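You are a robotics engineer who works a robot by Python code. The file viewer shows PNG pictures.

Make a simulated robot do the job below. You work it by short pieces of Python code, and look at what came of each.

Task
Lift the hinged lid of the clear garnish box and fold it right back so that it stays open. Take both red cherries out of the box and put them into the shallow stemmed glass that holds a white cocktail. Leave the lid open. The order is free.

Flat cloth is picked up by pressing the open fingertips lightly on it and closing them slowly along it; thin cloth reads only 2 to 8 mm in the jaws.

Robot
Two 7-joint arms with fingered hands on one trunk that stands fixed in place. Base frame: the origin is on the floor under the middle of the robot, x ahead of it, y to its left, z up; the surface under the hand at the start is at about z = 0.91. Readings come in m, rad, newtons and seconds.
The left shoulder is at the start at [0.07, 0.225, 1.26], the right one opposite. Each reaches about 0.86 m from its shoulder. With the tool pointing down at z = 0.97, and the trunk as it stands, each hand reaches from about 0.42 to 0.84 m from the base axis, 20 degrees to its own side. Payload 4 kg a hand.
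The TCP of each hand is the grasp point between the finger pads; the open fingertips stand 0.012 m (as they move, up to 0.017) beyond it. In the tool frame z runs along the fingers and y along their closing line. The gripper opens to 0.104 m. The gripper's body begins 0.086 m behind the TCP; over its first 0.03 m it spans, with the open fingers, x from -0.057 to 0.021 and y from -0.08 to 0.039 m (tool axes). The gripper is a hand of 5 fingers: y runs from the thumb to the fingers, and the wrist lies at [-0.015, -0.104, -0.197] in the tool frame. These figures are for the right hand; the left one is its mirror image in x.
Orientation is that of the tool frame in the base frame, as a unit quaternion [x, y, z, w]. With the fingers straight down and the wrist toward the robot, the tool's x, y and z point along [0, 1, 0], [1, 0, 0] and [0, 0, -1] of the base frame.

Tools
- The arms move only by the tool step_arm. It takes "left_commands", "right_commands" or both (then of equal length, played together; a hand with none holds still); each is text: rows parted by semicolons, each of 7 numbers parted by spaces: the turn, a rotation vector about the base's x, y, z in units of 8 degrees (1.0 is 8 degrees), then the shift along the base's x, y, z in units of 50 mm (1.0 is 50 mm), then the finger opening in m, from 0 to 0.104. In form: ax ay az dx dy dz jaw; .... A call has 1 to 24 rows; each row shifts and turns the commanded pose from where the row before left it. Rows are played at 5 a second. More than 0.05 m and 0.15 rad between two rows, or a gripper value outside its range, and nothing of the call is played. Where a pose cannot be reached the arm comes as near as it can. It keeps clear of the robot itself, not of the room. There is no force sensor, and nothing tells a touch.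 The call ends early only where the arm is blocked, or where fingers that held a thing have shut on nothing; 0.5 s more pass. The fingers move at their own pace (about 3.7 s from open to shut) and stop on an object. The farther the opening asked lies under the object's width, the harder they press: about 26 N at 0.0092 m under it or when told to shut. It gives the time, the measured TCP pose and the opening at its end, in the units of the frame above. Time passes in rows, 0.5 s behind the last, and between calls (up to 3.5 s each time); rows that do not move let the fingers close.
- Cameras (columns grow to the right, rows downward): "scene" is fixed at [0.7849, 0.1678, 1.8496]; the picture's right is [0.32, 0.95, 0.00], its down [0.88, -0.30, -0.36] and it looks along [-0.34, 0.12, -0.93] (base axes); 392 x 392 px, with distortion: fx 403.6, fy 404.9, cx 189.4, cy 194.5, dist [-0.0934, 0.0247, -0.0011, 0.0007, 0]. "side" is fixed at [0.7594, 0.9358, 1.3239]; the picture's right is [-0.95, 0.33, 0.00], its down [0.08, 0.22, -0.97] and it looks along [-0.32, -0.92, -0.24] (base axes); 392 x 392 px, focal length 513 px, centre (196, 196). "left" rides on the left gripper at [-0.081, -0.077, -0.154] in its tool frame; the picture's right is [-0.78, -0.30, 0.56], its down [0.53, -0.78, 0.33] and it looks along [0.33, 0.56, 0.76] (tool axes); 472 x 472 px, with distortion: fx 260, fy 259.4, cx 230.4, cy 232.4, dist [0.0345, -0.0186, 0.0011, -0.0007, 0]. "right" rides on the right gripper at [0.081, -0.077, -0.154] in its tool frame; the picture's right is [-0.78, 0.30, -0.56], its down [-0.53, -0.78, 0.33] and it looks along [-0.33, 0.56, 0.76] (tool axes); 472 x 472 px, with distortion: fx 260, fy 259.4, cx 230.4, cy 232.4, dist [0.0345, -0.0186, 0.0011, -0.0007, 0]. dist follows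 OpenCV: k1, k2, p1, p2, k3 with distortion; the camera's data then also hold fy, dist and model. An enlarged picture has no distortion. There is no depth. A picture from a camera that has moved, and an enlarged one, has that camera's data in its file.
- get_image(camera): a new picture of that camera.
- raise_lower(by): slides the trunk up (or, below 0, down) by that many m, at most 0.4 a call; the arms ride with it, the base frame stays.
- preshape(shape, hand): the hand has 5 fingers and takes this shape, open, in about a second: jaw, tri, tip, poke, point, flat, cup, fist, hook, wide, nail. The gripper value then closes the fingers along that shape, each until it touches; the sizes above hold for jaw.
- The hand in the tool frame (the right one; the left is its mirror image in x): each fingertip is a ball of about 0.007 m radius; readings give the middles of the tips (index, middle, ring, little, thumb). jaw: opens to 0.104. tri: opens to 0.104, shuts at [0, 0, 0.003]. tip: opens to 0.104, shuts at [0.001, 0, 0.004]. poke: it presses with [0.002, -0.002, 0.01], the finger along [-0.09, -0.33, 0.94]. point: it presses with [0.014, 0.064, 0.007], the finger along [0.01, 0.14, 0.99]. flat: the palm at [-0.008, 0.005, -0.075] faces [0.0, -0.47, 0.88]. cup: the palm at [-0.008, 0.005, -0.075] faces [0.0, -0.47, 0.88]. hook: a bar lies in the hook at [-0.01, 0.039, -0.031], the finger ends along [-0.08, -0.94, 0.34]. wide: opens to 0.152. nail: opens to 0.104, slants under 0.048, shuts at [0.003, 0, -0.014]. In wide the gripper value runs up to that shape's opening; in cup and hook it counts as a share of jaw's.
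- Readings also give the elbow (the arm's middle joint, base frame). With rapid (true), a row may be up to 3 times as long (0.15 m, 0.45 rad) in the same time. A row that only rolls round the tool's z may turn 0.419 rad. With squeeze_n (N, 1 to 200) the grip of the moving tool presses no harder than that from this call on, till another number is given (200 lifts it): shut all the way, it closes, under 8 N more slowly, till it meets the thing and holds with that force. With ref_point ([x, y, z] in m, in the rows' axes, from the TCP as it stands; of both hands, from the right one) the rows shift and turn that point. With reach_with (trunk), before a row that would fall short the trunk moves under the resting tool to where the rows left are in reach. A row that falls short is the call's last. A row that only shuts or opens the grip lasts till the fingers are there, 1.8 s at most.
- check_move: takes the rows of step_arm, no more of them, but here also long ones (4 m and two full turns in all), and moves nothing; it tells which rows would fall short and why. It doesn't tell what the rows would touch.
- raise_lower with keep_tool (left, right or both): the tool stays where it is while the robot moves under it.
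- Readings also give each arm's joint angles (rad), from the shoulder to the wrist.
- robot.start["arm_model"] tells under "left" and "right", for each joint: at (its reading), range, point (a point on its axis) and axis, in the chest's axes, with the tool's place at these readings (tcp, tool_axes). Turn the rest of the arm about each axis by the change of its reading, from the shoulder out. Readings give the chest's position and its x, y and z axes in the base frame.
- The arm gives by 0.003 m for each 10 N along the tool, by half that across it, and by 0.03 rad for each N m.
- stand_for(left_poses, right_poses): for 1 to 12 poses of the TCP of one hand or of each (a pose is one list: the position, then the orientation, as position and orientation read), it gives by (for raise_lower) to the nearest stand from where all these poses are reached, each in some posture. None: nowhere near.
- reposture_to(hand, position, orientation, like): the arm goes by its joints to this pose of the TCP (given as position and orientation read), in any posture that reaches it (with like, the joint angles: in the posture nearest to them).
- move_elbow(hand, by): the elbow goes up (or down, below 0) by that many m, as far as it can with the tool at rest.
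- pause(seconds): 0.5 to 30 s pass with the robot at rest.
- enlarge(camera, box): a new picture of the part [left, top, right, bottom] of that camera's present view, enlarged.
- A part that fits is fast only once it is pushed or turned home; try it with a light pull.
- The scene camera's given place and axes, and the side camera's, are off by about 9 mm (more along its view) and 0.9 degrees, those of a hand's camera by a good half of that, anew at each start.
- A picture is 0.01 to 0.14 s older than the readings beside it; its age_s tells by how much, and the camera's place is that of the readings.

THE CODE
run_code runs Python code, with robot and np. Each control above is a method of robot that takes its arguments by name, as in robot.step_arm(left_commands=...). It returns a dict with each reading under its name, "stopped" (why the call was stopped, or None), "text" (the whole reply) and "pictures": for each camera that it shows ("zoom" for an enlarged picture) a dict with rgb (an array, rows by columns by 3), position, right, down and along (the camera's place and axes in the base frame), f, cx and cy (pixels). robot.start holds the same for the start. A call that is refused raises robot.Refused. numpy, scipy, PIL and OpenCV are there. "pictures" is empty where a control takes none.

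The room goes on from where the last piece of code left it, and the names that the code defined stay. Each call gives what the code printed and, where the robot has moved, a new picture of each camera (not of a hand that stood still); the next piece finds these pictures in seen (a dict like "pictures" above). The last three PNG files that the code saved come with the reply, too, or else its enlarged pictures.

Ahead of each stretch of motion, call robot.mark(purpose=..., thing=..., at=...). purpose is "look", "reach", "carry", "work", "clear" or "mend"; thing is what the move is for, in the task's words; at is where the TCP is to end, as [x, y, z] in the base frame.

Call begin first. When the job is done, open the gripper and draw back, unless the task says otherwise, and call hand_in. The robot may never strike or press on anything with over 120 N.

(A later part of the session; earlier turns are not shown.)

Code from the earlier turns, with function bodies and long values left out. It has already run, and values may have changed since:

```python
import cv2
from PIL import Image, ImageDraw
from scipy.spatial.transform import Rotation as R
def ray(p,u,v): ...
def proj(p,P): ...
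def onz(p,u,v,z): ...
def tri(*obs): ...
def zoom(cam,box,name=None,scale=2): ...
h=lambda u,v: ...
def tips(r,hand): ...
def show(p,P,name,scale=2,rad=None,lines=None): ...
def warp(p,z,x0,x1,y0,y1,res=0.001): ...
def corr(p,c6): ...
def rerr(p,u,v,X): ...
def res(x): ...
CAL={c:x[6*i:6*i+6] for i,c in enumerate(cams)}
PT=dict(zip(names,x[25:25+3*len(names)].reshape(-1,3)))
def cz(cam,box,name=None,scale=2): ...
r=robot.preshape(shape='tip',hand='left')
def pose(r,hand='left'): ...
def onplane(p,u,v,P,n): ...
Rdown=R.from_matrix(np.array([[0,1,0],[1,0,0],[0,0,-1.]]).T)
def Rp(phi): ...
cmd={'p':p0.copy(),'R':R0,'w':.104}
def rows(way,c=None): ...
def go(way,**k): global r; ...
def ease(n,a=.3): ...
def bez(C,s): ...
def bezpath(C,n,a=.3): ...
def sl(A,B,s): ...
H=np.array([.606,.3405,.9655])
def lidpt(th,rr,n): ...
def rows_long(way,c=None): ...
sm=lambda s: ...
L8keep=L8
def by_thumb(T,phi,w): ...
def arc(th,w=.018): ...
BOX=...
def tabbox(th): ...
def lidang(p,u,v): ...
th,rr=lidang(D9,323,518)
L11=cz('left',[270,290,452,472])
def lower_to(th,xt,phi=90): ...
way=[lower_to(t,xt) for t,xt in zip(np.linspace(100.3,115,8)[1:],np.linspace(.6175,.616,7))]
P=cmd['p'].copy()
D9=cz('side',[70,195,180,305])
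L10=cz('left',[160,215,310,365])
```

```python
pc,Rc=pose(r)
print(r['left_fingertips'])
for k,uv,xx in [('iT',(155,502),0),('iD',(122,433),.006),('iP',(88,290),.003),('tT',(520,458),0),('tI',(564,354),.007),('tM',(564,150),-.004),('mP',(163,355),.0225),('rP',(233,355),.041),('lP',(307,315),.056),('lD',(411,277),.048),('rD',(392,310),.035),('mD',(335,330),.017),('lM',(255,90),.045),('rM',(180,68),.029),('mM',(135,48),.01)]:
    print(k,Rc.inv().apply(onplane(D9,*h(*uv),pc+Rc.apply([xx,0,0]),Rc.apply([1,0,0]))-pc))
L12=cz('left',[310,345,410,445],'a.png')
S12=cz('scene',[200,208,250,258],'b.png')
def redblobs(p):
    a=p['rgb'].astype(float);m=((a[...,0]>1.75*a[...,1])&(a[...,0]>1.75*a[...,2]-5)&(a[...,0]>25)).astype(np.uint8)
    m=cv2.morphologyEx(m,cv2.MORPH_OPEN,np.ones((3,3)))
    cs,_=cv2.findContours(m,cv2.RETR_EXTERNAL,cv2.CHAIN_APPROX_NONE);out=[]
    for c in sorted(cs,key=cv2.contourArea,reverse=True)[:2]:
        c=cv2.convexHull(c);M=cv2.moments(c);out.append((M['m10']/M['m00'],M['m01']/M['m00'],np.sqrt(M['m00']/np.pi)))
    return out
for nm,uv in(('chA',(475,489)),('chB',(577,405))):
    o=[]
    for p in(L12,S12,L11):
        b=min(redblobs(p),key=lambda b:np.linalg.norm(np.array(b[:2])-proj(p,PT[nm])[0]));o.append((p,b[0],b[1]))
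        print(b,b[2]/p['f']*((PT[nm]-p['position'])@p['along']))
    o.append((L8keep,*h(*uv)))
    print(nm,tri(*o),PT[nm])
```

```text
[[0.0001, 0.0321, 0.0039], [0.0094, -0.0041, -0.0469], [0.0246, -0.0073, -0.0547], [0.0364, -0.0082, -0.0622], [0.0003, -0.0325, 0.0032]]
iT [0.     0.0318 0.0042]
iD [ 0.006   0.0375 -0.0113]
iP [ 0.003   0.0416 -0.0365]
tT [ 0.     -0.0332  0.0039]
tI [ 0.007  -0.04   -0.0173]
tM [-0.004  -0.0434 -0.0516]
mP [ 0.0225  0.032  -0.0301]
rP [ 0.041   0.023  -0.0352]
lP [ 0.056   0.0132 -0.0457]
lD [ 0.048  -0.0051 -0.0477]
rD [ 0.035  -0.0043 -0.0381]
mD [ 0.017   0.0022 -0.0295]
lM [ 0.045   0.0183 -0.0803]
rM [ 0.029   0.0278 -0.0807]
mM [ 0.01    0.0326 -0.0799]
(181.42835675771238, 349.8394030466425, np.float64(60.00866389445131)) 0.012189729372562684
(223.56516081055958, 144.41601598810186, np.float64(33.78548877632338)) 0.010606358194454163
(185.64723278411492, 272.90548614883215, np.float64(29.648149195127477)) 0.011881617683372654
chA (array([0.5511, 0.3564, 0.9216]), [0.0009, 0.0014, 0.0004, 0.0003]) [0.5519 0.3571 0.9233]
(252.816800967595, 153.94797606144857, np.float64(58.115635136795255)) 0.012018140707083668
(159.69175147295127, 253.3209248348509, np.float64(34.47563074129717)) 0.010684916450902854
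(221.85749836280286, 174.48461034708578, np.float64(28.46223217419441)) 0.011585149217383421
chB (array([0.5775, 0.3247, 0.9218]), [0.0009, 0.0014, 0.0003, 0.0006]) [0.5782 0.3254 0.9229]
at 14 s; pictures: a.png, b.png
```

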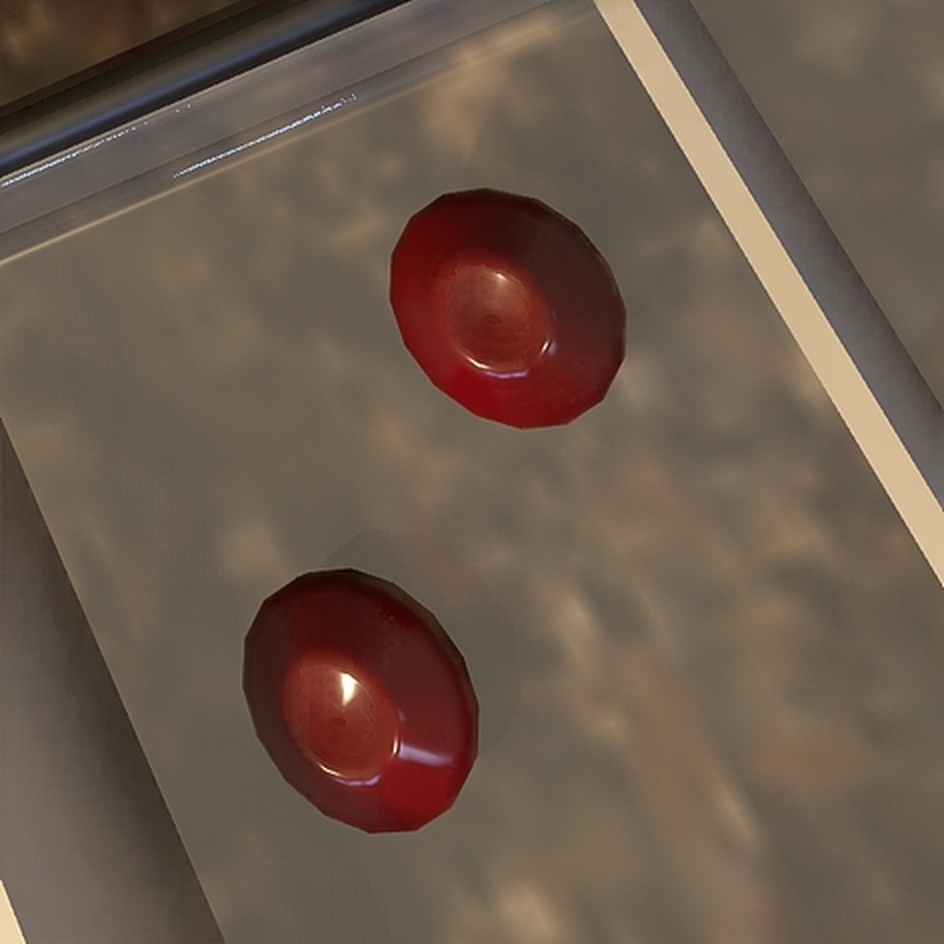

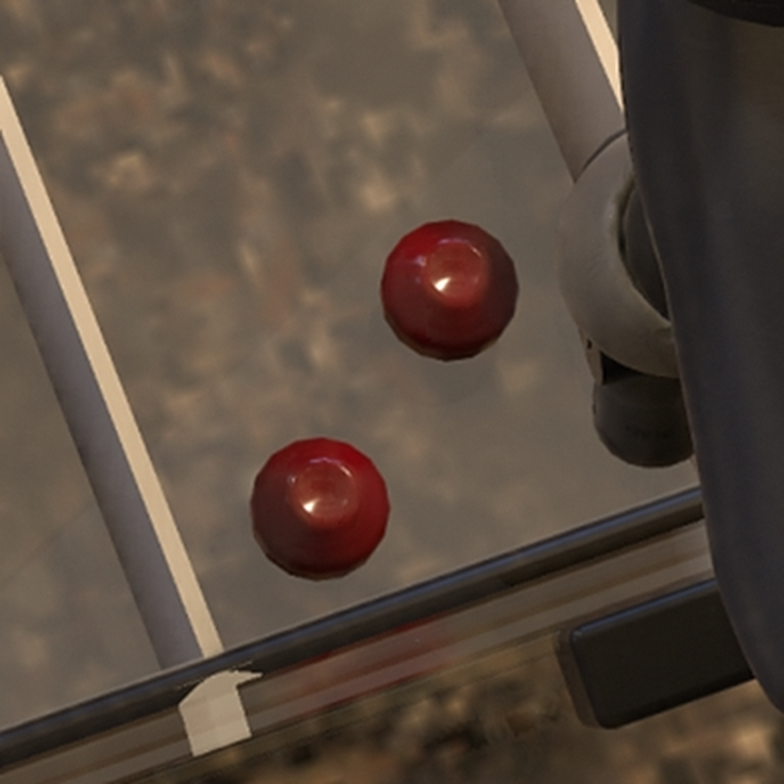

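```python
chA=np.array([.5513,.3565,.9222]);chB=np.array([.5777,.3248,.9222]);RC=.0108
from functools import lru_cache
@lru_cache(None)
def hand(w):
    f=lambda a,b,c:np.interp(w,[.0186,.049,.103],[a,b,c])
    ch=[[((-.0005,f(.0165,.032,.0584),.004),.0072),((-.002,f(.024,.0375,.051),-.011),.008),((-.006,f(.033,.0416,.044),-.0355),.009),((-.011,.029,-.081),.0095)],
    [((0,f(-.017,-.0328,-.0592),.0033),.0078),((-.002,f(-.0265,-.040,-.0527),-.017),.009),((-.004,f(-.036,-.0434,-.042),-.0512),.0112),((-.006,-.036,-.075),.016),((-.008,-.03,-.096),.017)],
    [((.0085,-.0037,-.047),.007),((.009,.002,-.0295),.008),((.014,.032,-.030),.009),((.010,.033,-.081),.0095)],
    [((.0246,-.0073,-.0547),.007),((.027,-.004,-.038),.008),((.033,.023,-.035),.009),((.029,.028,-.082),.0095)],
    [((.0364,-.0082,-.0622),.007),((.041,-.005,-.048),.007),((.049,.013,-.046),.008),((.045,.02,-.084),.009)]]
    for xx in(-.008,.012,.03,.044): ch.append([((xx,.02,-.09),.013),((xx*.7+.005,-.05,-.135),.02)])
    ch.append([((.015,-.06,-.145),.036),((.015,-.104,-.197),.04)])
    ch.append([((-.081,-.077,-.154),.022),((.0,-.085,-.17),.015)])
    Ps=[];rs=[];ids=[]
    for i,c in enumerate(ch):
        for j,((a,ra),(b,rb)) in enumerate(zip(c,c[1:])):
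            for t in np.linspace(0,1,7): Ps.append(np.array(a)*(1-t)+np.array(b)*t);rs.append(ra*(1-t)+rb*t);ids.append((i,j,round(t,2)))
    return np.array(Ps),np.array(rs),ids
def sdbox(P,lo,hi):
    lo,hi=np.array(lo),np.array(hi);q=np.abs(P-(lo+hi)/2)-(hi-lo)/2
    return np.linalg.norm(np.maximum(q,0),axis=1)+np.minimum(q.max(1),0)
t105=np.radians(105.1);LM=np.array([[-np.cos(t105),0,np.sin(t105)],[0,1,0],[np.sin(t105),0,np.cos(t105)]])
GL=np.array([.6914,.068,1.020])
def dists(P):
    L=(P-H)@LM.T
    rg=np.hypot(P[:,0]-GL[0],P[:,1]-GL[1])
    return {'d1':sdbox(P,[.477,.2942,.9],[.602,.2972,.9612]),'d2':sdbox(P,[.477,.3843,.9],[.602,.3873,.9612]),
     'far':sdbox(P,[.6008,.207,.9],[.604,.475,.965]),'near':sdbox(P,[.475,.207,.9],[.478,.475,.964]),
     'r':sdbox(P,[.475,.207,.9],[.604,.21,.964]),'l':sdbox(P,[.475,.472,.9],[.604,.475,.964]),
     'lid':sdbox(L,[0,-.135,-.003],[.146,.135,.003]),'tab':sdbox(L,[.139,-.025,-.001],[.152,.025,.012]),
     'glass':np.hypot(rg-.043,P[:,2]-GL[2])}
def clear(p,Q,w,others=(),det=False):
    Ps,rs,ids=hand(round(w,4));P=p+Q.apply(Ps);D=dists(P)
    for i,c in enumerate(others): D['ch%d'%i]=np.linalg.norm(P-c,axis=1)-RC
    if det: return {k:(round(float((d-rs).min())*1000,1),ids[int((d-rs).argmin())][:2]) for k,d in D.items() if (d-rs).min()<.015}
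    return min((d-rs).min() for d in D.values())
def ori(yaw,pitch,roll):
    return R.from_euler('z',yaw,degrees=True)*R.from_euler('y',-pitch,degrees=True)*R.from_euler('x',roll,degrees=True)*Rdown
def grasp(c,Q,w,off=0):
    p=c-Q.apply([-.0003,off,.0036])
    Ps,rs,_=hand(round(w,4));low=((p+Q.apply(Ps))[:,2]-rs).min()
    up=max(0,.9135-low);return p+[0,0,up],up
for nm,c,oth,w in(('A',chA,[chB],.032),('B',chB,[],.029),('B1',chB,[chA],.029)):
    print(nm)
    for yaw in range(-90,101,10):
        best=None
        for pitch in range(-20,21,5):
            for roll in range(-35,41,5):
                Q=ori(yaw,pitch,roll);p,up=grasp(c,Q,w);s=clear(p,Q,w,oth)
                sc=s-.4*up-.00002*abs(roll)
                if best is None or sc>best[0]: best=(sc,s,pitch,roll,up,clear(p,Q,w,oth,True))
        print(yaw,'%.1f'%(best[1]*1000),best[2],best[3],'up %.1f'%(best[4]*1000),best[5])
```

```text
A
-90 -4.6 -20 0 up 6.9 {'d1': (0.9, (0, 2)), 'd2': (-4.6, (1, 0)), 'far': (-1.8, (4, 1)), 'lid': (-4.3, (4, 1)), 'ch0': (9.6, (0, 0))}
-80 -3.5 -20 15 up 6.9 {'d1': (-1.3, (0, 2)), 'd2': (-3.5, (1, 0)), 'far': (11.2, (4, 1)), 'lid': (7.4, (4, 1)), 'ch0': (6.5, (0, 0))}
-70 -1.6 -20 10 up 6.9 {'d1': (-0.7, (0, 2)), 'd2': (-1.6, (1, 0)), 'far': (3.5, (3, 1)), 'lid': (-1.5, (4, 1)), 'ch0': (1.8, (0, 0))}
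-60 -1.4 -5 35 up 1.0 {'d1': (-1.2, (0, 2)), 'd2': (-1.4, (1, 0)), 'near': (10.9, (1, 2)), 'ch0': (-0.1, (0, 0))}
-50 -0.6 5 25 up 0.8 {'d1': (9.8, (0, 2)), 'd2': (-0.6, (1, 0)), 'near': (11.7, (1, 2)), 'ch0': (-0.5, (0, 0))}
-40 1.9 10 20 up 2.9 {'d2': (2.8, (1, 0)), 'near': (10.4, (1, 2)), 'ch0': (1.9, (0, 0))}
-30 5.2 15 20 up 4.9 {'d2': (7.2, (3, 0)), 'near': (5.2, (1, 2)), 'ch0': (5.9, (0, 0))}
-20 6.2 10 20 up 2.9 {'d2': (8.8, (3, 0)), 'near': (9.8, (1, 2)), 'ch0': (6.2, (0, 0))}
-10 9.4 10 20 up 2.9 {'d2': (10.0, (3, 1)), 'far': (14.0, (0, 1)), 'near': (11.6, (1, 2)), 'ch0': (9.4, (0, 0))}
0 10.0 10 25 up 2.9 {'d2': (12.3, (3, 1)), 'far': (10.0, (0, 1)), 'near': (14.7, (1, 2)), 'lid': (12.4, (0, 1)), 'ch0': (12.3, (0, 0))}
10 10.7 15 20 up 4.9 {'d1': (14.3, (1, 2)), 'd2': (10.7, (3, 1)), 'far': (11.8, (0, 1)), 'lid': (13.8, (0, 1))}
20 10.3 20 15 up 7.0 {'d1': (10.5, (1, 2)), 'd2': (10.3, (3, 1))}
30 7.7 20 10 up 7.0 {'d1': (8.8, (1, 2)), 'd2': (7.7, (3, 1))}
40 4.7 20 5 up 7.0 {'d1': (6.7, (1, 2)), 'd2': (4.7, (2, 1))}
50 2.4 20 0 up 7.0 {'d1': (4.3, (1, 1)), 'd2': (2.4, (2, 1))}
60 -0.4 15 10 up 5.0 {'d1': (-0.4, (1, 1)), 'd2': (0.0, (0, 0)), 'lid': (12.4, (10, 0))}
70 -1.8 20 -5 up 7.0 {'d1': (-1.6, (1, 1)), 'd2': (-1.8, (0, 0))}
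80 -3.1 20 -10 up 7.1 {'d1': (-3.0, (1, 1)), 'd2': (-3.1, (0, 0)), 'near': (10.4, (4, 1)), 'ch0': (13.4, (1, 0))}
90 -4.2 20 -10 up 7.1 {'d1': (-4.2, (1, 1)), 'd2': (-3.3, (0, 0)), 'near': (9.8, (4, 1)), 'lid': (2.6, (10, 0)), 'ch0': (8.9, (1, 0))}
100 -4.5 15 -25 up 5.2 {'d1': (-3.5, (1, 1)), 'd2': (-4.5, (0, 1)), 'near': (-4.1, (4, 2)), 'ch0': (5.6, (1, 0))}
B
-90 -4.9 20 20 up 6.4 {'d1': (-3.0, (0, 1)), 'd2': (-4.9, (1, 1)), 'far': (5.8, (3, 1)), 'lid': (-4.9, (4, 1))}
-80 -4.8 20 20 up 6.4 {'d1': (-4.8, (0, 1)), 'd2': (-0.6, (1, 2)), 'far': (7.0, (3, 1)), 'lid': (-2.9, (4, 1))}
-70 -5.9 20 20 up 6.4 {'d1': (-5.9, (0, 1)), 'd2': (5.4, (1, 2)), 'far': (7.5, (3, 1)), 'lid': (-0.1, (4, 1))}
-60 -4.5 20 15 up 6.4 {'d1': (-4.5, (0, 1)), 'd2': (10.6, (1, 2)), 'far': (4.0, (2, 1)), 'lid': (-2.4, (3, 1))}
-50 -3.9 20 15 up 6.4 {'d1': (-3.9, (0, 1)), 'far': (2.6, (2, 1)), 'lid': (-1.1, (3, 1))}
-40 -2.6 20 10 up 6.4 {'d1': (-0.6, (0, 1)), 'far': (-0.0, (2, 1)), 'lid': (-2.6, (3, 1))}
-30 -1.9 20 10 up 6.4 {'d1': (1.5, (0, 1)), 'far': (-1.9, (0, 0)), 'lid': (-1.7, (2, 1))}
-20 -3.5 20 25 up 6.4 {'d1': (-3.5, (0, 1)), 'far': (-3.5, (0, 0)), 'lid': (1.5, (0, 1))}
-10 -5.9 20 10 up 6.4 {'d1': (7.2, (0, 1)), 'far': (-5.9, (0, 0)), 'lid': (-2.4, (0, 1))}
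0 -6.8 20 0 up 6.5 {'d1': (13.4, (1, 1)), 'd2': (13.2, (4, 1)), 'far': (-6.8, (0, 0)), 'lid': (-4.0, (0, 1))}
10 -6.1 20 -15 up 6.6 {'d2': (-3.0, (4, 1)), 'far': (-6.1, (0, 0)), 'lid': (-3.2, (0, 1))}
20 -4.8 20 -15 up 6.6 {'d1': (8.0, (1, 1)), 'd2': (-2.3, (4, 1)), 'far': (-4.8, (0, 0)), 'lid': (-1.7, (0, 1))}
30 -2.8 20 -15 up 6.6 {'d1': (-0.8, (1, 1)), 'd2': (0.7, (4, 1)), 'far': (-2.8, (0, 0)), 'lid': (0.4, (0, 1))}
40 -3.0 10 -20 up 2.8 {'d1': (-1.2, (1, 1)), 'd2': (-3.0, (4, 2)), 'far': (-2.7, (0, 1)), 'lid': (-0.3, (0, 1))}
50 -2.9 0 -20 up 0.0 {'d1': (-2.5, (1, 1)), 'd2': (-2.4, (4, 2)), 'far': (-2.9, (0, 1)), 'lid': (1.0, (0, 1))}
60 -2.2 -10 -20 up 2.6 {'d1': (-2.2, (1, 0)), 'd2': (-1.2, (3, 2)), 'far': (-0.0, (0, 1)), 'lid': (3.9, (0, 2))}
70 -1.6 -20 -10 up 6.3 {'d1': (-1.6, (1, 0)), 'd2': (-0.8, (2, 2)), 'far': (-1.1, (0, 2)), 'lid': (-1.5, (10, 0)), 'tab': (9.5, (10, 0))}
80 -2.4 -20 -25 up 6.2 {'d1': (-2.4, (1, 0)), 'd2': (-2.2, (2, 2)), 'far': (12.0, (0, 0))}
90 -3.7 -20 -15 up 6.3 {'d1': (-3.7, (1, 0)), 'd2': (1.7, (0, 2)), 'lid': (6.2, (10, 0)), 'tab': (8.3, (10, 0))}
100 -4.0 -20 -15 up 6.3 {'d1': (-4.0, (1, 0)), 'd2': (3.5, (0, 2)), 'far': (12.0, (1, 0)), 'lid': (4.6, (10, 0)), 'tab': (6.4, (10, 0))}
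B1
-90 -4.9 20 20 up 6.4 {'d1': (-3.0, (0, 1)), 'd2': (-4.9, (1, 1)), 'far': (5.8, (3, 1)), 'lid': (-4.9, (4, 1)), 'ch0': (2.6, (1, 0))}
-80 -4.8 20 20 up 6.4 {'d1': (-4.8, (0, 1)), 'd2': (-0.6, (1, 2)), 'far': (7.0, (3, 1)), 'lid': (-2.9, (4, 1)), 'ch0': (-2.1, (1, 0))}
-70 -5.9 20 20 up 6.4 {'d1': (-5.9, (0, 1)), 'd2': (5.4, (1, 2)), 'far': (7.5, (3, 1)), 'lid': (-0.1, (4, 1)), 'ch0': (-5.5, (1, 0))}
-60 -5.9 20 15 up 6.4 {'d1': (-4.5, (0, 1)), 'd2': (10.6, (1, 2)), 'far': (4.0, (2, 1)), 'lid': (-2.4, (3, 1)), 'ch0': (-5.9, (1, 0))}
-50 -4.9 20 15 up 6.4 {'d1': (-3.9, (0, 1)), 'far': (2.6, (2, 1)), 'lid': (-1.1, (3, 1)), 'ch0': (-4.9, (1, 0))}
-40 -2.6 20 10 up 6.4 {'d1': (-0.6, (0, 1)), 'far': (-0.0, (2, 1)), 'lid': (-2.6, (3, 1)), 'ch0': (-2.3, (1, 0))}
-30 -1.9 20 10 up 6.4 {'d1': (1.5, (0, 1)), 'far': (-1.9, (0, 0)), 'lid': (-1.7, (2, 1)), 'ch0': (1.5, (1, 0))}
-20 -3.5 20 25 up 6.4 {'d1': (-3.5, (0, 1)), 'far': (-3.5, (0, 0)), 'lid': (1.5, (0, 1)), 'ch0': (6.6, (1, 0))}
-10 -5.9 20 10 up 6.4 {'d1': (7.2, (0, 1)), 'far': (-5.9, (0, 0)), 'lid': (-2.4, (0, 1)), 'ch0': (9.7, (1, 0))}
0 -6.8 20 0 up 6.5 {'d1': (13.4, (1, 1)), 'd2': (13.2, (4, 1)), 'far': (-6.8, (0, 0)), 'lid': (-4.0, (0, 1)), 'ch0': (13.1, (1, 0))}
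10 -6.1 20 -15 up 6.6 {'d2': (-3.0, (4, 1)), 'far': (-6.1, (0, 0)), 'lid': (-3.2, (0, 1))}
20 -4.8 20 -15 up 6.6 {'d1': (8.0, (1, 1)), 'd2': (-2.3, (4, 1)), 'far': (-4.8, (0, 0)), 'lid': (-1.7, (0, 1))}
30 -2.8 20 -15 up 6.6 {'d1': (-0.8, (1, 1)), 'd2': (0.7, (4, 1)), 'far': (-2.8, (0, 0)), 'lid': (0.4, (0, 1))}
40 -3.0 10 -20 up 2.8 {'d1': (-1.2, (1, 1)), 'd2': (-3.0, (4, 2)), 'far': (-2.7, (0, 1)), 'lid': (-0.3, (0, 1)), 'ch0': (12.3, (3, 1))}
50 -2.9 0 -20 up 0.0 {'d1': (-2.5, (1, 1)), 'd2': (-2.4, (4, 2)), 'far': (-2.9, (0, 1)), 'lid': (1.0, (0, 1)), 'ch0': (8.0, (3, 1))}
60 -2.2 -10 -20 up 2.6 {'d1': (-2.2, (1, 0)), 'd2': (-1.2, (3, 2)), 'far': (-0.0, (0, 1)), 'lid': (3.9, (0, 2)), 'ch0': (6.9, (3, 1))}
70 -1.6 -20 -10 up 6.3 {'d1': (-1.6, (1, 0)), 'd2': (-0.8, (2, 2)), 'far': (-1.1, (0, 2)), 'lid': (-1.5, (10, 0)), 'tab': (9.5, (10, 0)), 'ch0': (11.5, (3, 1))}
80 -2.4 -20 -25 up 6.2 {'d1': (-2.4, (1, 0)), 'd2': (-2.2, (2, 2)), 'far': (12.0, (0, 0)), 'ch0': (2.3, (2, 1))}
90 -3.7 -20 -15 up 6.3 {'d1': (-3.7, (1, 0)), 'd2': (1.7, (0, 2)), 'lid': (6.2, (10, 0)), 'tab': (8.3, (10, 0)), 'ch0': (4.3, (2, 1))}
100 -4.0 -20 -15 up 6.3 {'d1': (-4.0, (1, 0)), 'd2': (3.5, (0, 2)), 'far': (12.0, (1, 0)), 'lid': (4.6, (10, 0)), 'tab': (6.4, (10, 0)), 'ch0': (2.5, (0, 0))}
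at 14 s; pictures: none, as the robot has not moved
```

```python
from scipy.interpolate import CubicSpline, PchipInterpolator
def spl(K,n,a=.25,b=.35):
    K=np.array(K,float);d=np.r_[0,np.cumsum(np.linalg.norm(np.diff(K,axis=0),axis=1))]
    cs=PchipInterpolator(d,K);ss=np.linspace(0,d[-1],600);Pp=cs(ss)
    L=np.r_[0,np.cumsum(np.linalg.norm(np.diff(Pp,axis=0),axis=1))];L/=L[-1]
    t=np.linspace(0,1,1001);v=np.minimum(1,np.minimum(t/a,(1-t)/b));s=np.cumsum(v);s/=s[-1]
    e=np.interp(np.arange(1,n+1)/n,t,s)
    return cs(np.interp(e,L,ss)),e
def smooth(s,a,b):
    u=np.clip((s-a)/(b-a),0,1);return u*u*(3-2*u)
def audit(way,oth=(),c=None):
    c=c or cmd
    prev=(c['p'],c['R'],c['w'])
    for w_ in way:
        m=min(clear(prev[0]*(1-t)+w_[0]*t,sl(prev[1],w_[1],t),max(.021,prev[2]*(1-t)+w_[2]*t),oth) for t in(.25,.5,.75,1))
        print(w_[0],'w %.3f'%w_[2],'%.1f'%(m*1000),clear(w_[0],w_[1],max(.021,w_[2]),oth,True));prev=w_
for o in [(-5,4,24),(-8,4,24),(-10,4,24),(-5,5,22)]:
    Q=ori(*o);p,up=grasp(chA+[0,0,.0012],Q,.034);print(o,p,up,clear(p,Q,.034,[chB],True))
QA=ori(-7,4,24);pA,_=grasp(chA+[0,0,.0015],QA,.034)
P=cmd['p']
Pp,e=spl([P,P+[-.002,0,.027],[.628,.341,1.141],[.595,.343,1.141],[.558,.347,1.095],[.547,.351,1.02],pA+[-.002,-.003,.04],pA],17,.2,.45)
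wayA=[(p,sl(cmd['R'],QA,smooth(s,.15,.8)),cmd['w']+(.034-cmd['w'])*smooth(s,.15,.5)) for p,s in zip(Pp,e)]
audit(wayA,[chB,chA])
print(robot.check_move(left_commands=rows(wayA))['text'])
```

```text
(-5, 4, 24) [0.551  0.3553 0.9268] 0 {'d2': (10.4, (3, 1)), 'far': (7.5, (0, 1)), 'lid': (11.1, (0, 1)), 'ch0': (8.1, (0, 0))}
(-8, 4, 24) [0.5509 0.3554 0.9268] 0 {'d2': (11.3, (3, 1)), 'far': (8.8, (0, 1)), 'lid': (12.3, (0, 1)), 'ch0': (6.9, (0, 0))}
(-10, 4, 24) [0.5509 0.3554 0.9268] 0 {'d2': (11.9, (3, 1)), 'far': (9.8, (0, 1)), 'lid': (13.2, (0, 1)), 'ch0': (6.0, (0, 0))}
(-5, 5, 22) [0.5509 0.3555 0.9268] 0 {'d2': (8.9, (3, 1)), 'far': (8.1, (0, 1)), 'lid': (11.2, (0, 1)), 'ch0': (8.8, (0, 0))}
[0.6498 0.3405 1.1004] w 0.050 7.7 {'lid': (13.5, (1, 0)), 'tab': (10.7, (2, 0))}
[0.6492 0.3405 1.1127] w 0.050 13.6 {}
[0.6432 0.3406 1.1319] w 0.050 16.3 {}
[0.6189 0.3414 1.141 ] w 0.049 17.0 {}
[0.5912 0.3433 1.1405] w 0.045 17.3 {}
[0.5709 0.3452 1.1222] w 0.039 28.2 {}
[0.5587 0.3468 1.0973] w 0.035 37.9 {}
[0.5522 0.3486 1.0703] w 0.034 42.5 {}
[0.5482 0.3501 1.0428] w 0.034 39.5 {}
[0.547  0.3511 1.0158] w 0.034 33.8 {}
[0.5477 0.3517 0.9922] w 0.034 27.1 {}
[0.5487 0.3522 0.9723] w 0.034 20.3 {}
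[0.5494 0.3529 0.956 ] w 0.034 14.3 {'far': (14.3, (0, 1))}
[0.55   0.3539 0.9433] w 0.034 11.1 {'far': (11.1, (0, 1)), 'lid': (13.1, (0, 1)), 'ch1': (11.9, (1, 0))}
[0.5505 0.3547 0.9343] w 0.034 7.7 {'far': (8.9, (0, 1)), 'lid': (11.1, (0, 1)), 'ch0': (10.8, (0, 0)), 'ch1': (7.7, (1, 0))}
[0.5508 0.3552 0.9289] w 0.034 6.5 {'d2': (12.4, (3, 1)), 'far': (8.5, (0, 1)), 'lid': (11.4, (0, 1)), 'ch0': (8.3, (0, 0)), 'ch1': (6.5, (1, 0))}
[0.5509 0.3553 0.9271] w 0.034 6.4 {'d2': (11.2, (3, 1)), 'far': (8.4, (0, 1)), 'lid': (11.8, (0, 1)), 'ch0': (7.4, (0, 0)), 'ch1': (6.4, (1, 0))}
every row is in reach
left fingertips at the last pose, as now bent (base frame): [[0.584, 0.352, 0.926], [0.543, 0.345, 0.974], [0.541, 0.357, 0.987], [0.54, 0.364, 0.998], [0.52, 0.36, 0.923]]
at 14 s; pictures: scene, side
```

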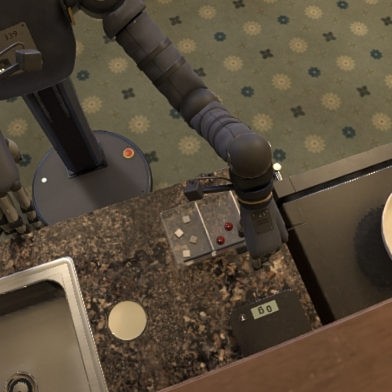

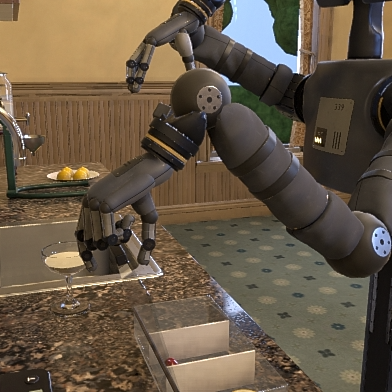

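```python
robot.mark(purpose='reach',thing='first red cherry',at=list(map(float,pA)))
wayA[-1]=(pA+[0,0,.001],QA,.034)
go(wayA)
print(r['left_fingertips'])
L13=cz('left',[170,220,320,370]);show(L13,tips(r,'left')[[0,4]],'a.png',rad=.007,lines=BOX)
D13=cz('side',[130,262,260,392]);show(D13,tips(r,'left')[[0,4]],'b.png',rad=.007,lines=BOX)
S13=cz('scene',[185,180,265,260]);show(S13,tips(r,'left')[[0,4]],'c.png',rad=.007,lines=BOX)
for b in redblobs(L13): print(b,onz(L13,b[0],b[1],.9222))
print(proj(L13,[chA,chB]))
```

```text
stopped None t 17.6 pos [0.5524 0.3548 0.9284] err [ 0.0015 -0.0005  0.0003] rot err [-0.0048 -0.0007 -0.0016] w 0.035
q [0.251, 0.616, -0.229, 1.929, 0.173, -1.346, 0.119] elbow [0.1558, 0.4135, 1.0043] chest [-0.0008, 0.0004, 1.2608]
tips [[0.5767 0.3523 0.926 ]
 [0.5288 0.3592 0.9233]]
[[-0.0012, 0.0242, 0.004], [0.0087, -0.0036, -0.0473], [0.025, -0.0078, -0.0553], [0.0374, -0.0079, -0.0622], [0.0, -0.0243, 0.0037]]
(203.82621274305322, 216.10240193769764, np.float64(48.63661089318252)) [0.552  0.3582 0.9222]
(199.78899232402415, 35.80205781479667, np.float64(18.0231861459221)) [0.5862 0.3371 0.9222]
[[208.5425 214.0004]
 [239.1318  21.418 ]]
at 18 s; pictures: scene, left, side, a.png, b.png, c.png
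```

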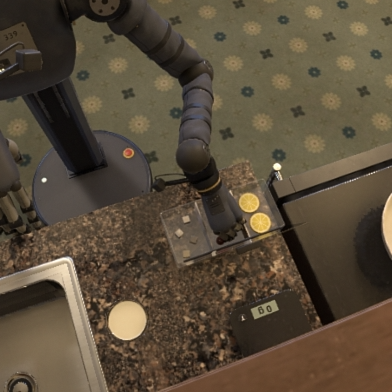

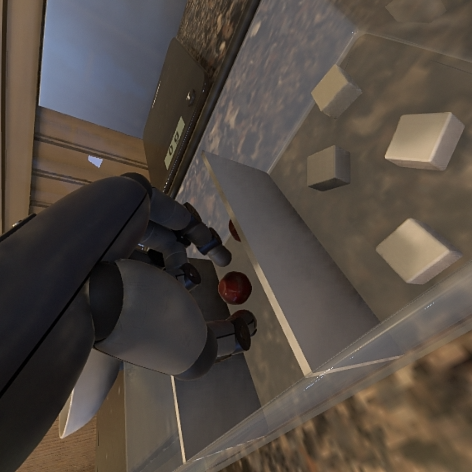

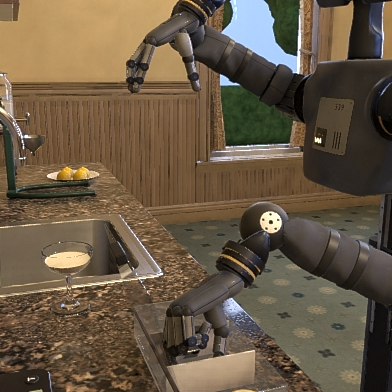

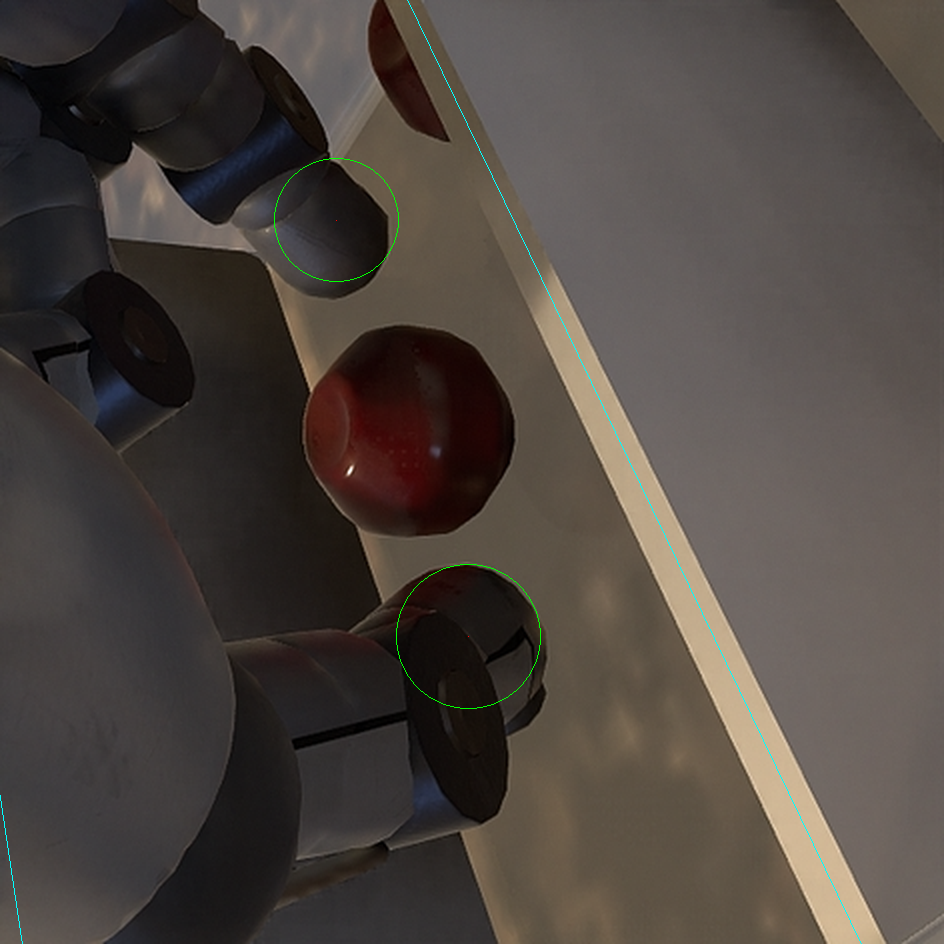

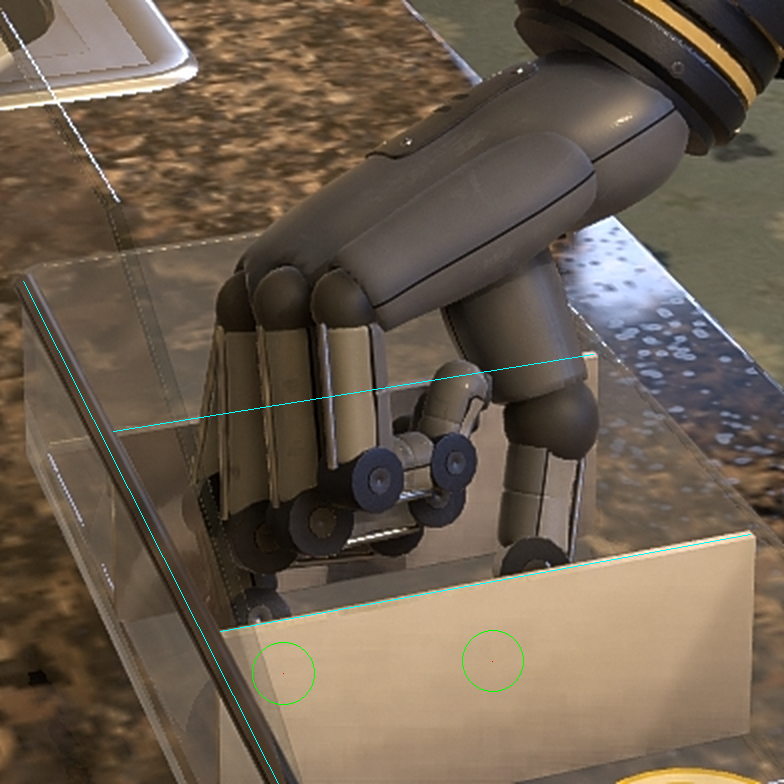

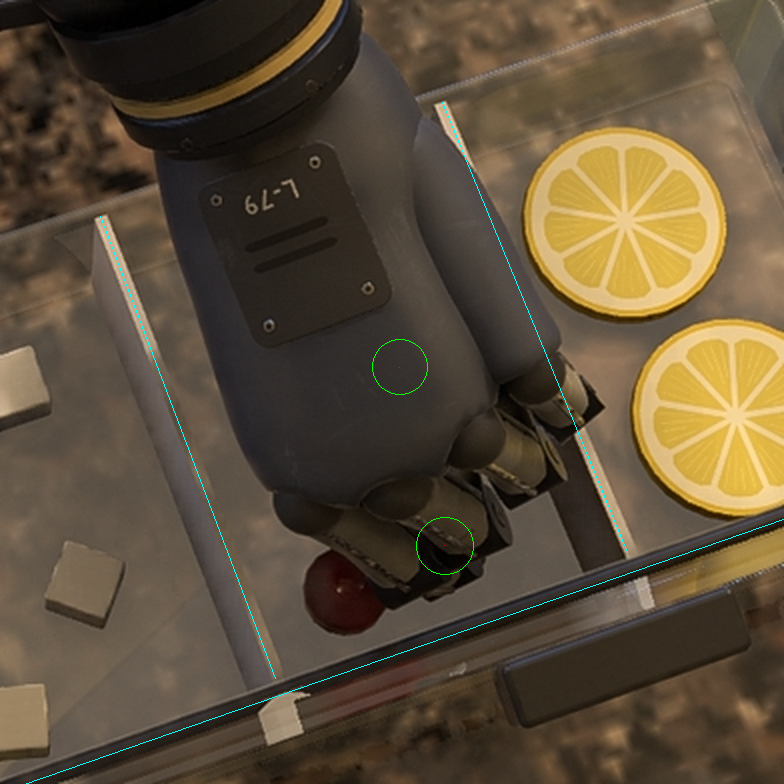

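```python
pA2=cmd['p']+[-.001,.001,-.001]
go([(pA2,QA,0.0),(pA2,QA,0.0),(pA2,QA,0.0)],squeeze_n=4)
print(r['left_fingertips'])
L13=cz('left',[170,220,320,370]);show(L13,tips(r,'left')[[0,4]],'a.png',rad=.007,lines=BOX)
for b in redblobs(L13): print(b,onz(L13,b[0],b[1],.9222))
```

```text
stopped None t 18.7 pos [0.5512 0.3559 0.9271] err [ 0.0013 -0.0004 -0.    ] rot err [-0.0046  0.0021 -0.001 ] w 0.0172
q [0.244, 0.618, -0.227, 1.934, 0.173, -1.346, 0.12] elbow [0.1564, 0.4125, 1.0006] chest [-0.0011, 0.0003, 1.2608]
tips [[0.5673 0.356  0.9242]
 [0.5329 0.3605 0.9225]]
[[0.0003, 0.0157, 0.0045], [0.0087, -0.0036, -0.0473], [0.025, -0.0078, -0.0553], [0.0374, -0.0079, -0.0622], [0.0008, -0.019, 0.004]]
(202.1686213187386, 212.1093420522662, np.float64(47.31966709899675)) [0.5505 0.3567 0.9222]
(196.77814938684503, 27.37476774433296, np.float64(16.89745448009434)) [0.5856 0.3356 0.9222]
at 19 s; pictures: scene, left, side, a.png
```

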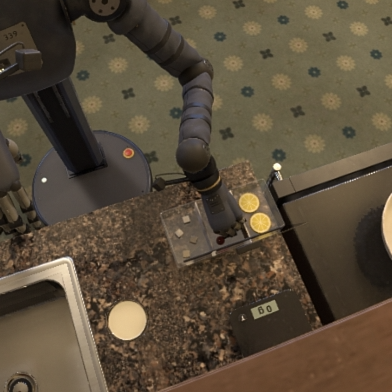

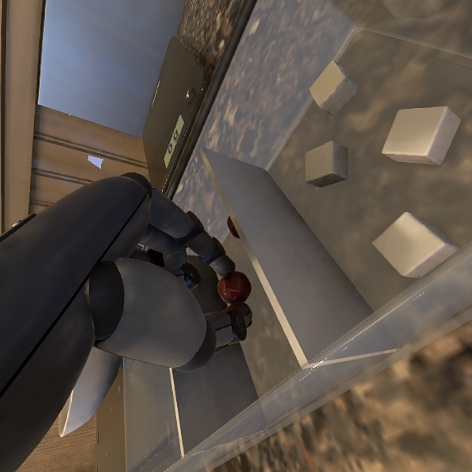

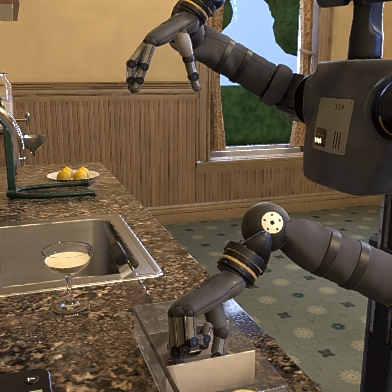

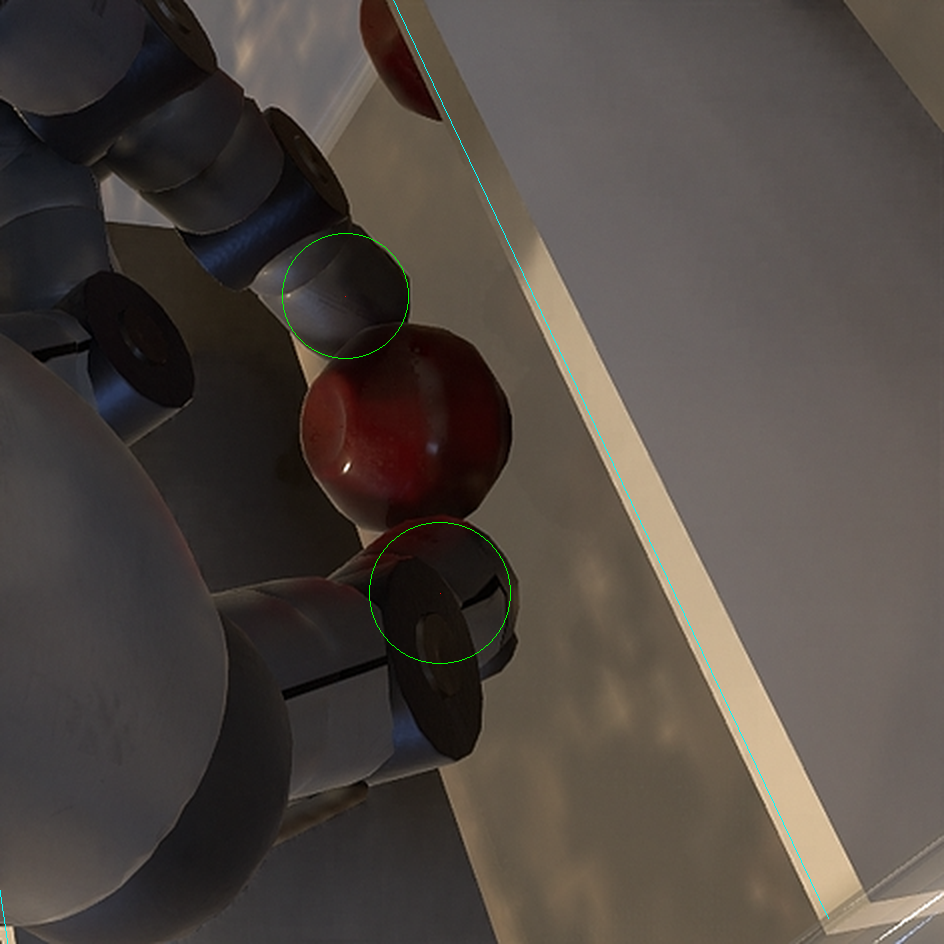

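```python
QG=ori(-28,6,0);pG=np.array([GL[0],GL[1],1.0165])-QG.apply([0,0,.005])
robot.mark(purpose='carry',thing='first red cherry',at=list(map(float,pG)))
P=cmd['p']
Pp,e=spl([P,P+[-.001,-.002,.035],[.549,.343,1.005]],6,.45,.25)
way=[(p,sl(QA,QG,.2*smooth(s,.4,1.1)),0.0) for p,s in zip(Pp,e)]
audit(way,[chB])
go(way)
print(r['left_fingertips'])
L13=cz('left',[170,220,320,370]);show(L13,tips(r,'left')[[0,4]],'a.png',rad=.007)
for b in redblobs(L13): print(b)
def showhand(p,r,w,name,sel=(0,1,2,3,4),lines=None):
    pc,Rc=pose(r);Ps,rs,ids=hand(w);P=pc+Rc.apply(Ps)
    im=Image.fromarray(p['rgb']);im=im.resize((im.width*2,im.height*2),Image.LANCZOS);d=ImageDraw.Draw(im)
    for X,rr,i,(u,v) in zip(P,rs,ids,proj(p,P)):
        if i[0] in sel and i[2] in(0,1):
            u=u*2+.5;v=v*2+.5;q=rr*p['f']*2/((X-p['position'])@p['along']);d.ellipse([u-q,v-q,u+q,v+q],outline=[(0,255,0),(0,255,0),(255,255,0),(255,128,0),(255,0,255)][i[0]])
    for L in (lines or []):
        uv=(proj(p,np.array(L))+.5)*2-.5
        d.line([tuple(x) for x in uv],fill=(0,255,255))
    im.save(name)
u,v=proj(corr(seen['side'],CAL['side']),pose(r)[0])[0]
D13=cz('side',[int(u-50),int(v-75),int(u+50),int(v+25)]);showhand(D13,r,.019,'b.png')
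```

```text
[0.5498 0.3563 0.9309] w 0.000 9.5 {'d2': (13.1, (3, 1)), 'far': (12.6, (2, 1)), 'lid': (14.9, (2, 1)), 'ch0': (11.2, (0, 0))}
[0.5493 0.3559 0.9422] w 0.000 12.9 {}
[0.5489 0.3545 0.9608] w 0.000 16.9 {}
[0.5489 0.351  0.9808] w 0.000 19.3 {}
[0.549  0.3454 0.9987] w 0.000 28.7 {}
[0.549 0.343 1.005] w 0.000 32.4 {}
stopped None t 20.3 pos [0.5511 0.3421 1.007 ] err [ 0.0021 -0.0009  0.002 ] rot err [-0.0008 -0.0046 -0.0009] w 0.0169
q [0.386, 0.651, -0.161, 2.026, 0.393, -1.534, 0.045] elbow [0.186, 0.4216, 1.0239] chest [-0.0009, 0.0004, 1.2608]
tips [[0.5652 0.3407 1.004 ]
 [0.5338 0.3468 1.0025]]
[[-0.0001, 0.0139, 0.0042], [0.009, -0.0032, -0.053], [0.0255, -0.0065, -0.0607], [0.0358, -0.0073, -0.067], [0.0001, -0.0181, 0.0035]]
(203.53442008188878, 217.38026632992768, np.float64(52.657358636253306))
(426.1520509920839, 109.75196189301256, np.float64(39.34590361721111))
at 20 s; pictures: scene, left, side, a.png, b.png
```

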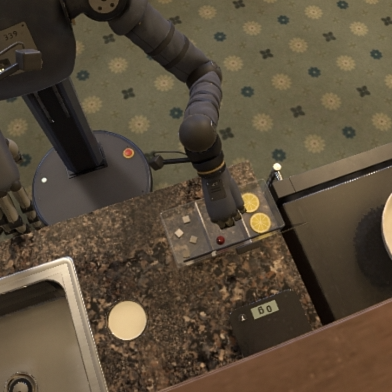

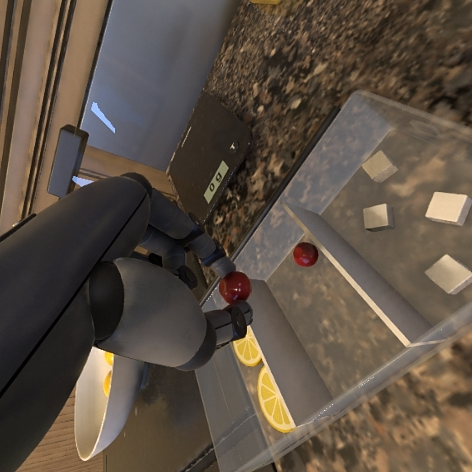

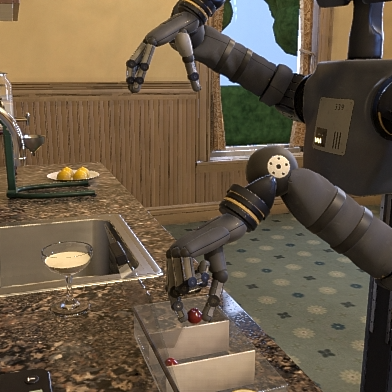

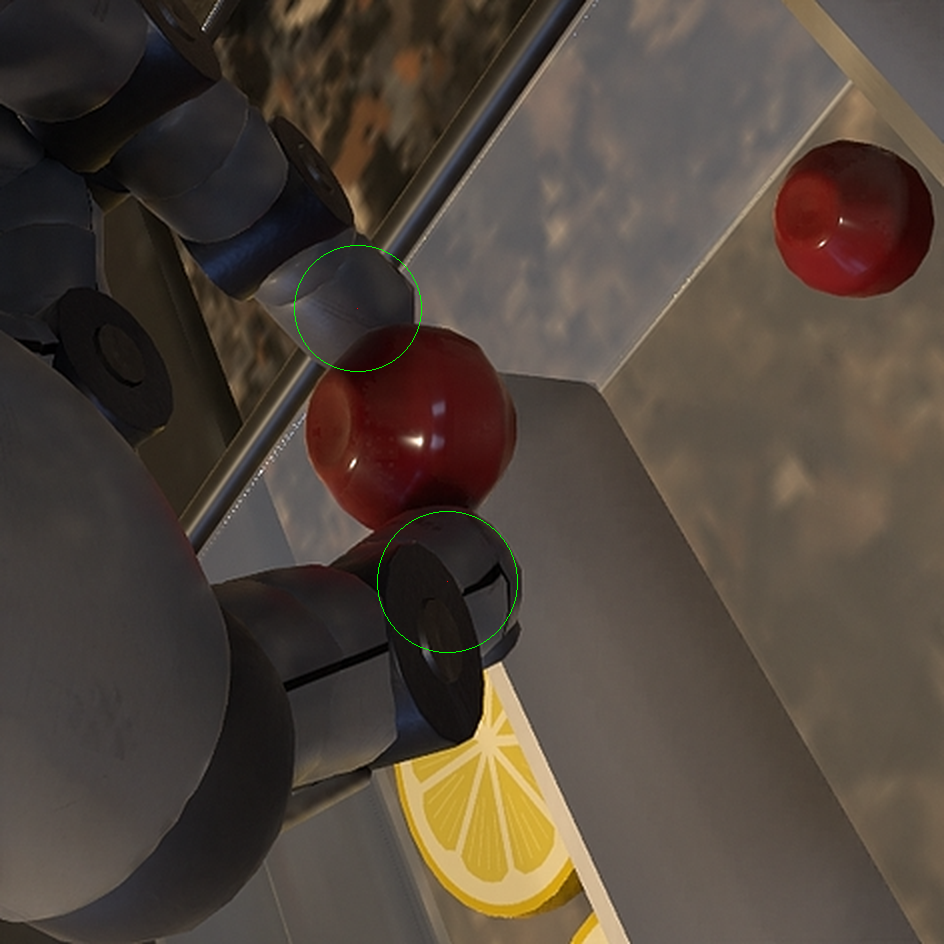

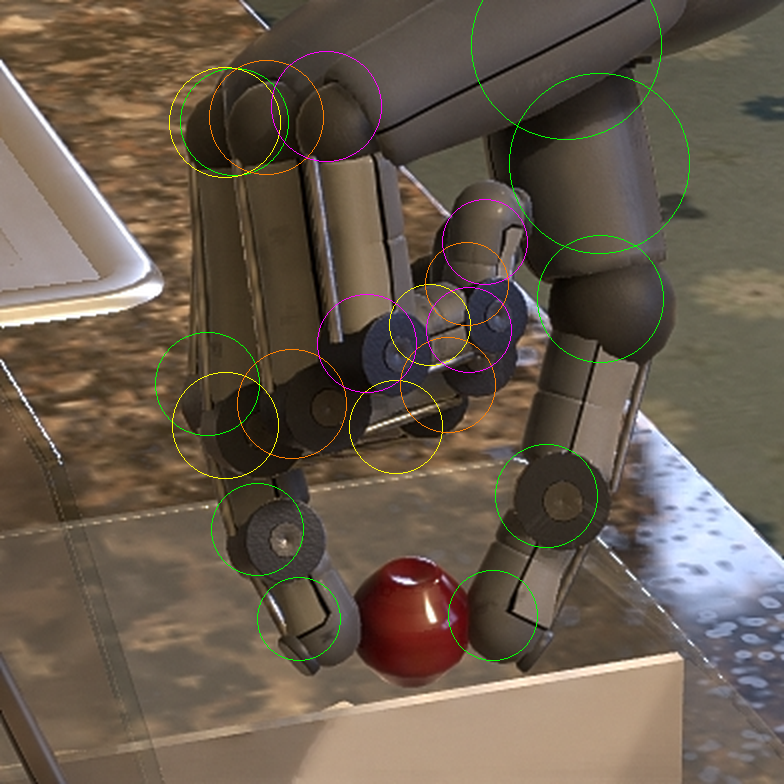

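```python
LB=L13;bB=redblobs(L13)[1];print('B',onz(L13,bB[0],bB[1],.9222))
D13keep=D13;r13=r
P=cmd['p'];Q0=cmd['R']
Pp,e=spl([P,[.550,.31,1.035],[.562,.22,1.062],[.605,.125,1.068],[.67,.075,1.062],pG+[-.002,.001,.022],pG],15,.2,.45)
way=[(p,sl(Q0,QG,smooth(s,-.1,.9)),0.0) for p,s in zip(Pp,e)]
audit(way,[chB])
c=robot.check_move(left_commands=rows(way))['text'];print(c)
if c.startswith('every') and min(clear(p,Q,.021) for p,Q,w in way)>.012:
    go(way)
    rimc=[GL+[.044*np.cos(a),.044*np.sin(a),0] for a in np.linspace(0,2*np.pi,40)]
    L13=cz('left',[130,170,360,400]);show(L13,tips(r,'left')[[0,4]],'a.png',rad=.007,lines=[rimc])
    D13=cz('side',[10,190,140,320]);show(D13,tips(r,'left')[[0,4]],'b.png',rad=.007,lines=[rimc])
```

```text
B [0.5784 0.3239 0.9222]
[0.549  0.3389 1.0098] w 0.000 33.9 {}
[0.5494 0.3259 1.0234] w 0.000 35.5 {}
[0.5506 0.2996 1.04  ] w 0.000 38.6 {}
[0.5544 0.2647 1.0528] w 0.000 40.2 {}
[0.5603 0.2287 1.0609] w 0.000 36.3 {}
[0.5696 0.1927 1.0646] w 0.000 30.3 {}
[0.5843 0.1584 1.0669] w 0.000 26.3 {}
[0.6038 0.1266 1.068 ] w 0.000 25.1 {}
[0.6288 0.101  1.0671] w 0.000 38.7 {}
[0.6535 0.0834 1.0647] w 0.000 34.7 {}
[0.6753 0.0732 1.0597] w 0.000 27.7 {}
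[0.6881 0.0695 1.046 ] w 0.000 22.2 {}
[0.6905 0.0685 1.0325] w 0.000 16.3 {}
[0.6909 0.0683 1.0242] w 0.000 12.1 {'glass': (12.1, (1, 0))}
[0.6909 0.0682 1.0215] w 0.000 10.7 {'glass': (10.7, (1, 0))}
every row is in reach
left fingertips at the last pose, as now bent (base frame): [[0.705, 0.061, 1.02], [0.689, 0.08, 1.074], [0.692, 0.096, 1.082], [0.696, 0.106, 1.088], [0.676, 0.076, 1.017]]
at 20 s; pictures: scene, side
```

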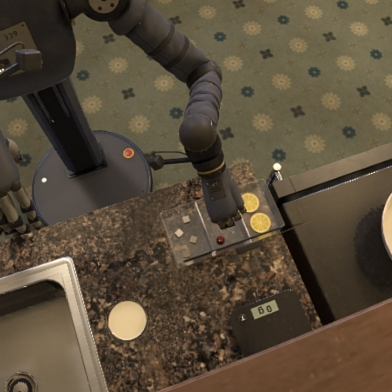

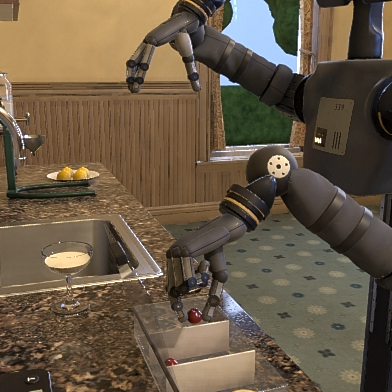

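```python
QG=ori(-28,1,0);pG=np.array([GL[0],GL[1],1.0165])-QG.apply([0,-.001,.005])
print(clear(pG,QG,.021,(),True),clear(pG,QG,.031,(),True))
Pp,e=spl([P,[.550,.31,1.035],[.562,.22,1.062],[.605,.125,1.068],[.67,.075,1.062],pG+[-.002,.001,.022],pG],15,.2,.45)
way=[(p,sl(Q0,QG,smooth(s,-.1,.9)),0.0) for p,s in zip(Pp,e)]
c=robot.check_move(left_commands=rows(way))['text'];print(c)
if c.startswith('every') and min(clear(p,Q,.021) for p,Q,w in way)>.010:
    robot.mark(purpose='carry',thing='first red cherry',at=list(map(float,pG)))
    go(way)
    rimc=[GL+[.044*np.cos(a),.044*np.sin(a),0] for a in np.linspace(0,2*np.pi,40)]
    L13=cz('left',[130,170,360,400]);show(L13,tips(r,'left')[[0,4]],'a.png',rad=.007,lines=[rimc])
    D13=cz('side',[10,190,140,320]);show(D13,tips(r,'left')[[0,4]],'b.png',rad=.007,lines=[rimc])
```

```text
{'glass': (13.2, (0, 0))} {'glass': (9.2, (0, 0))}
every row is in reach
left fingertips at the last pose, as now bent (base frame): [[0.706, 0.06, 1.018], [0.694, 0.077, 1.075], [0.698, 0.093, 1.083], [0.703, 0.103, 1.089], [0.677, 0.075, 1.019]]
stopped None t 23.8 pos [0.6958 0.0684 1.0217] err [0.0036 0.0008 0.0002] rot err [ 0.0041 -0.001   0.0019] w 0.0172
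q [1.014, 0.182, -0.625, 1.227, 0.639, -1.344, 0.065] elbow [0.3541, 0.2721, 1.1018] chest [0.0006, 0.0006, 1.261]
tips [[0.7074 0.0615 1.0189]
 [0.6798 0.0779 1.0186]]
at 24 s; pictures: scene, left, side, a.png, b.png
```

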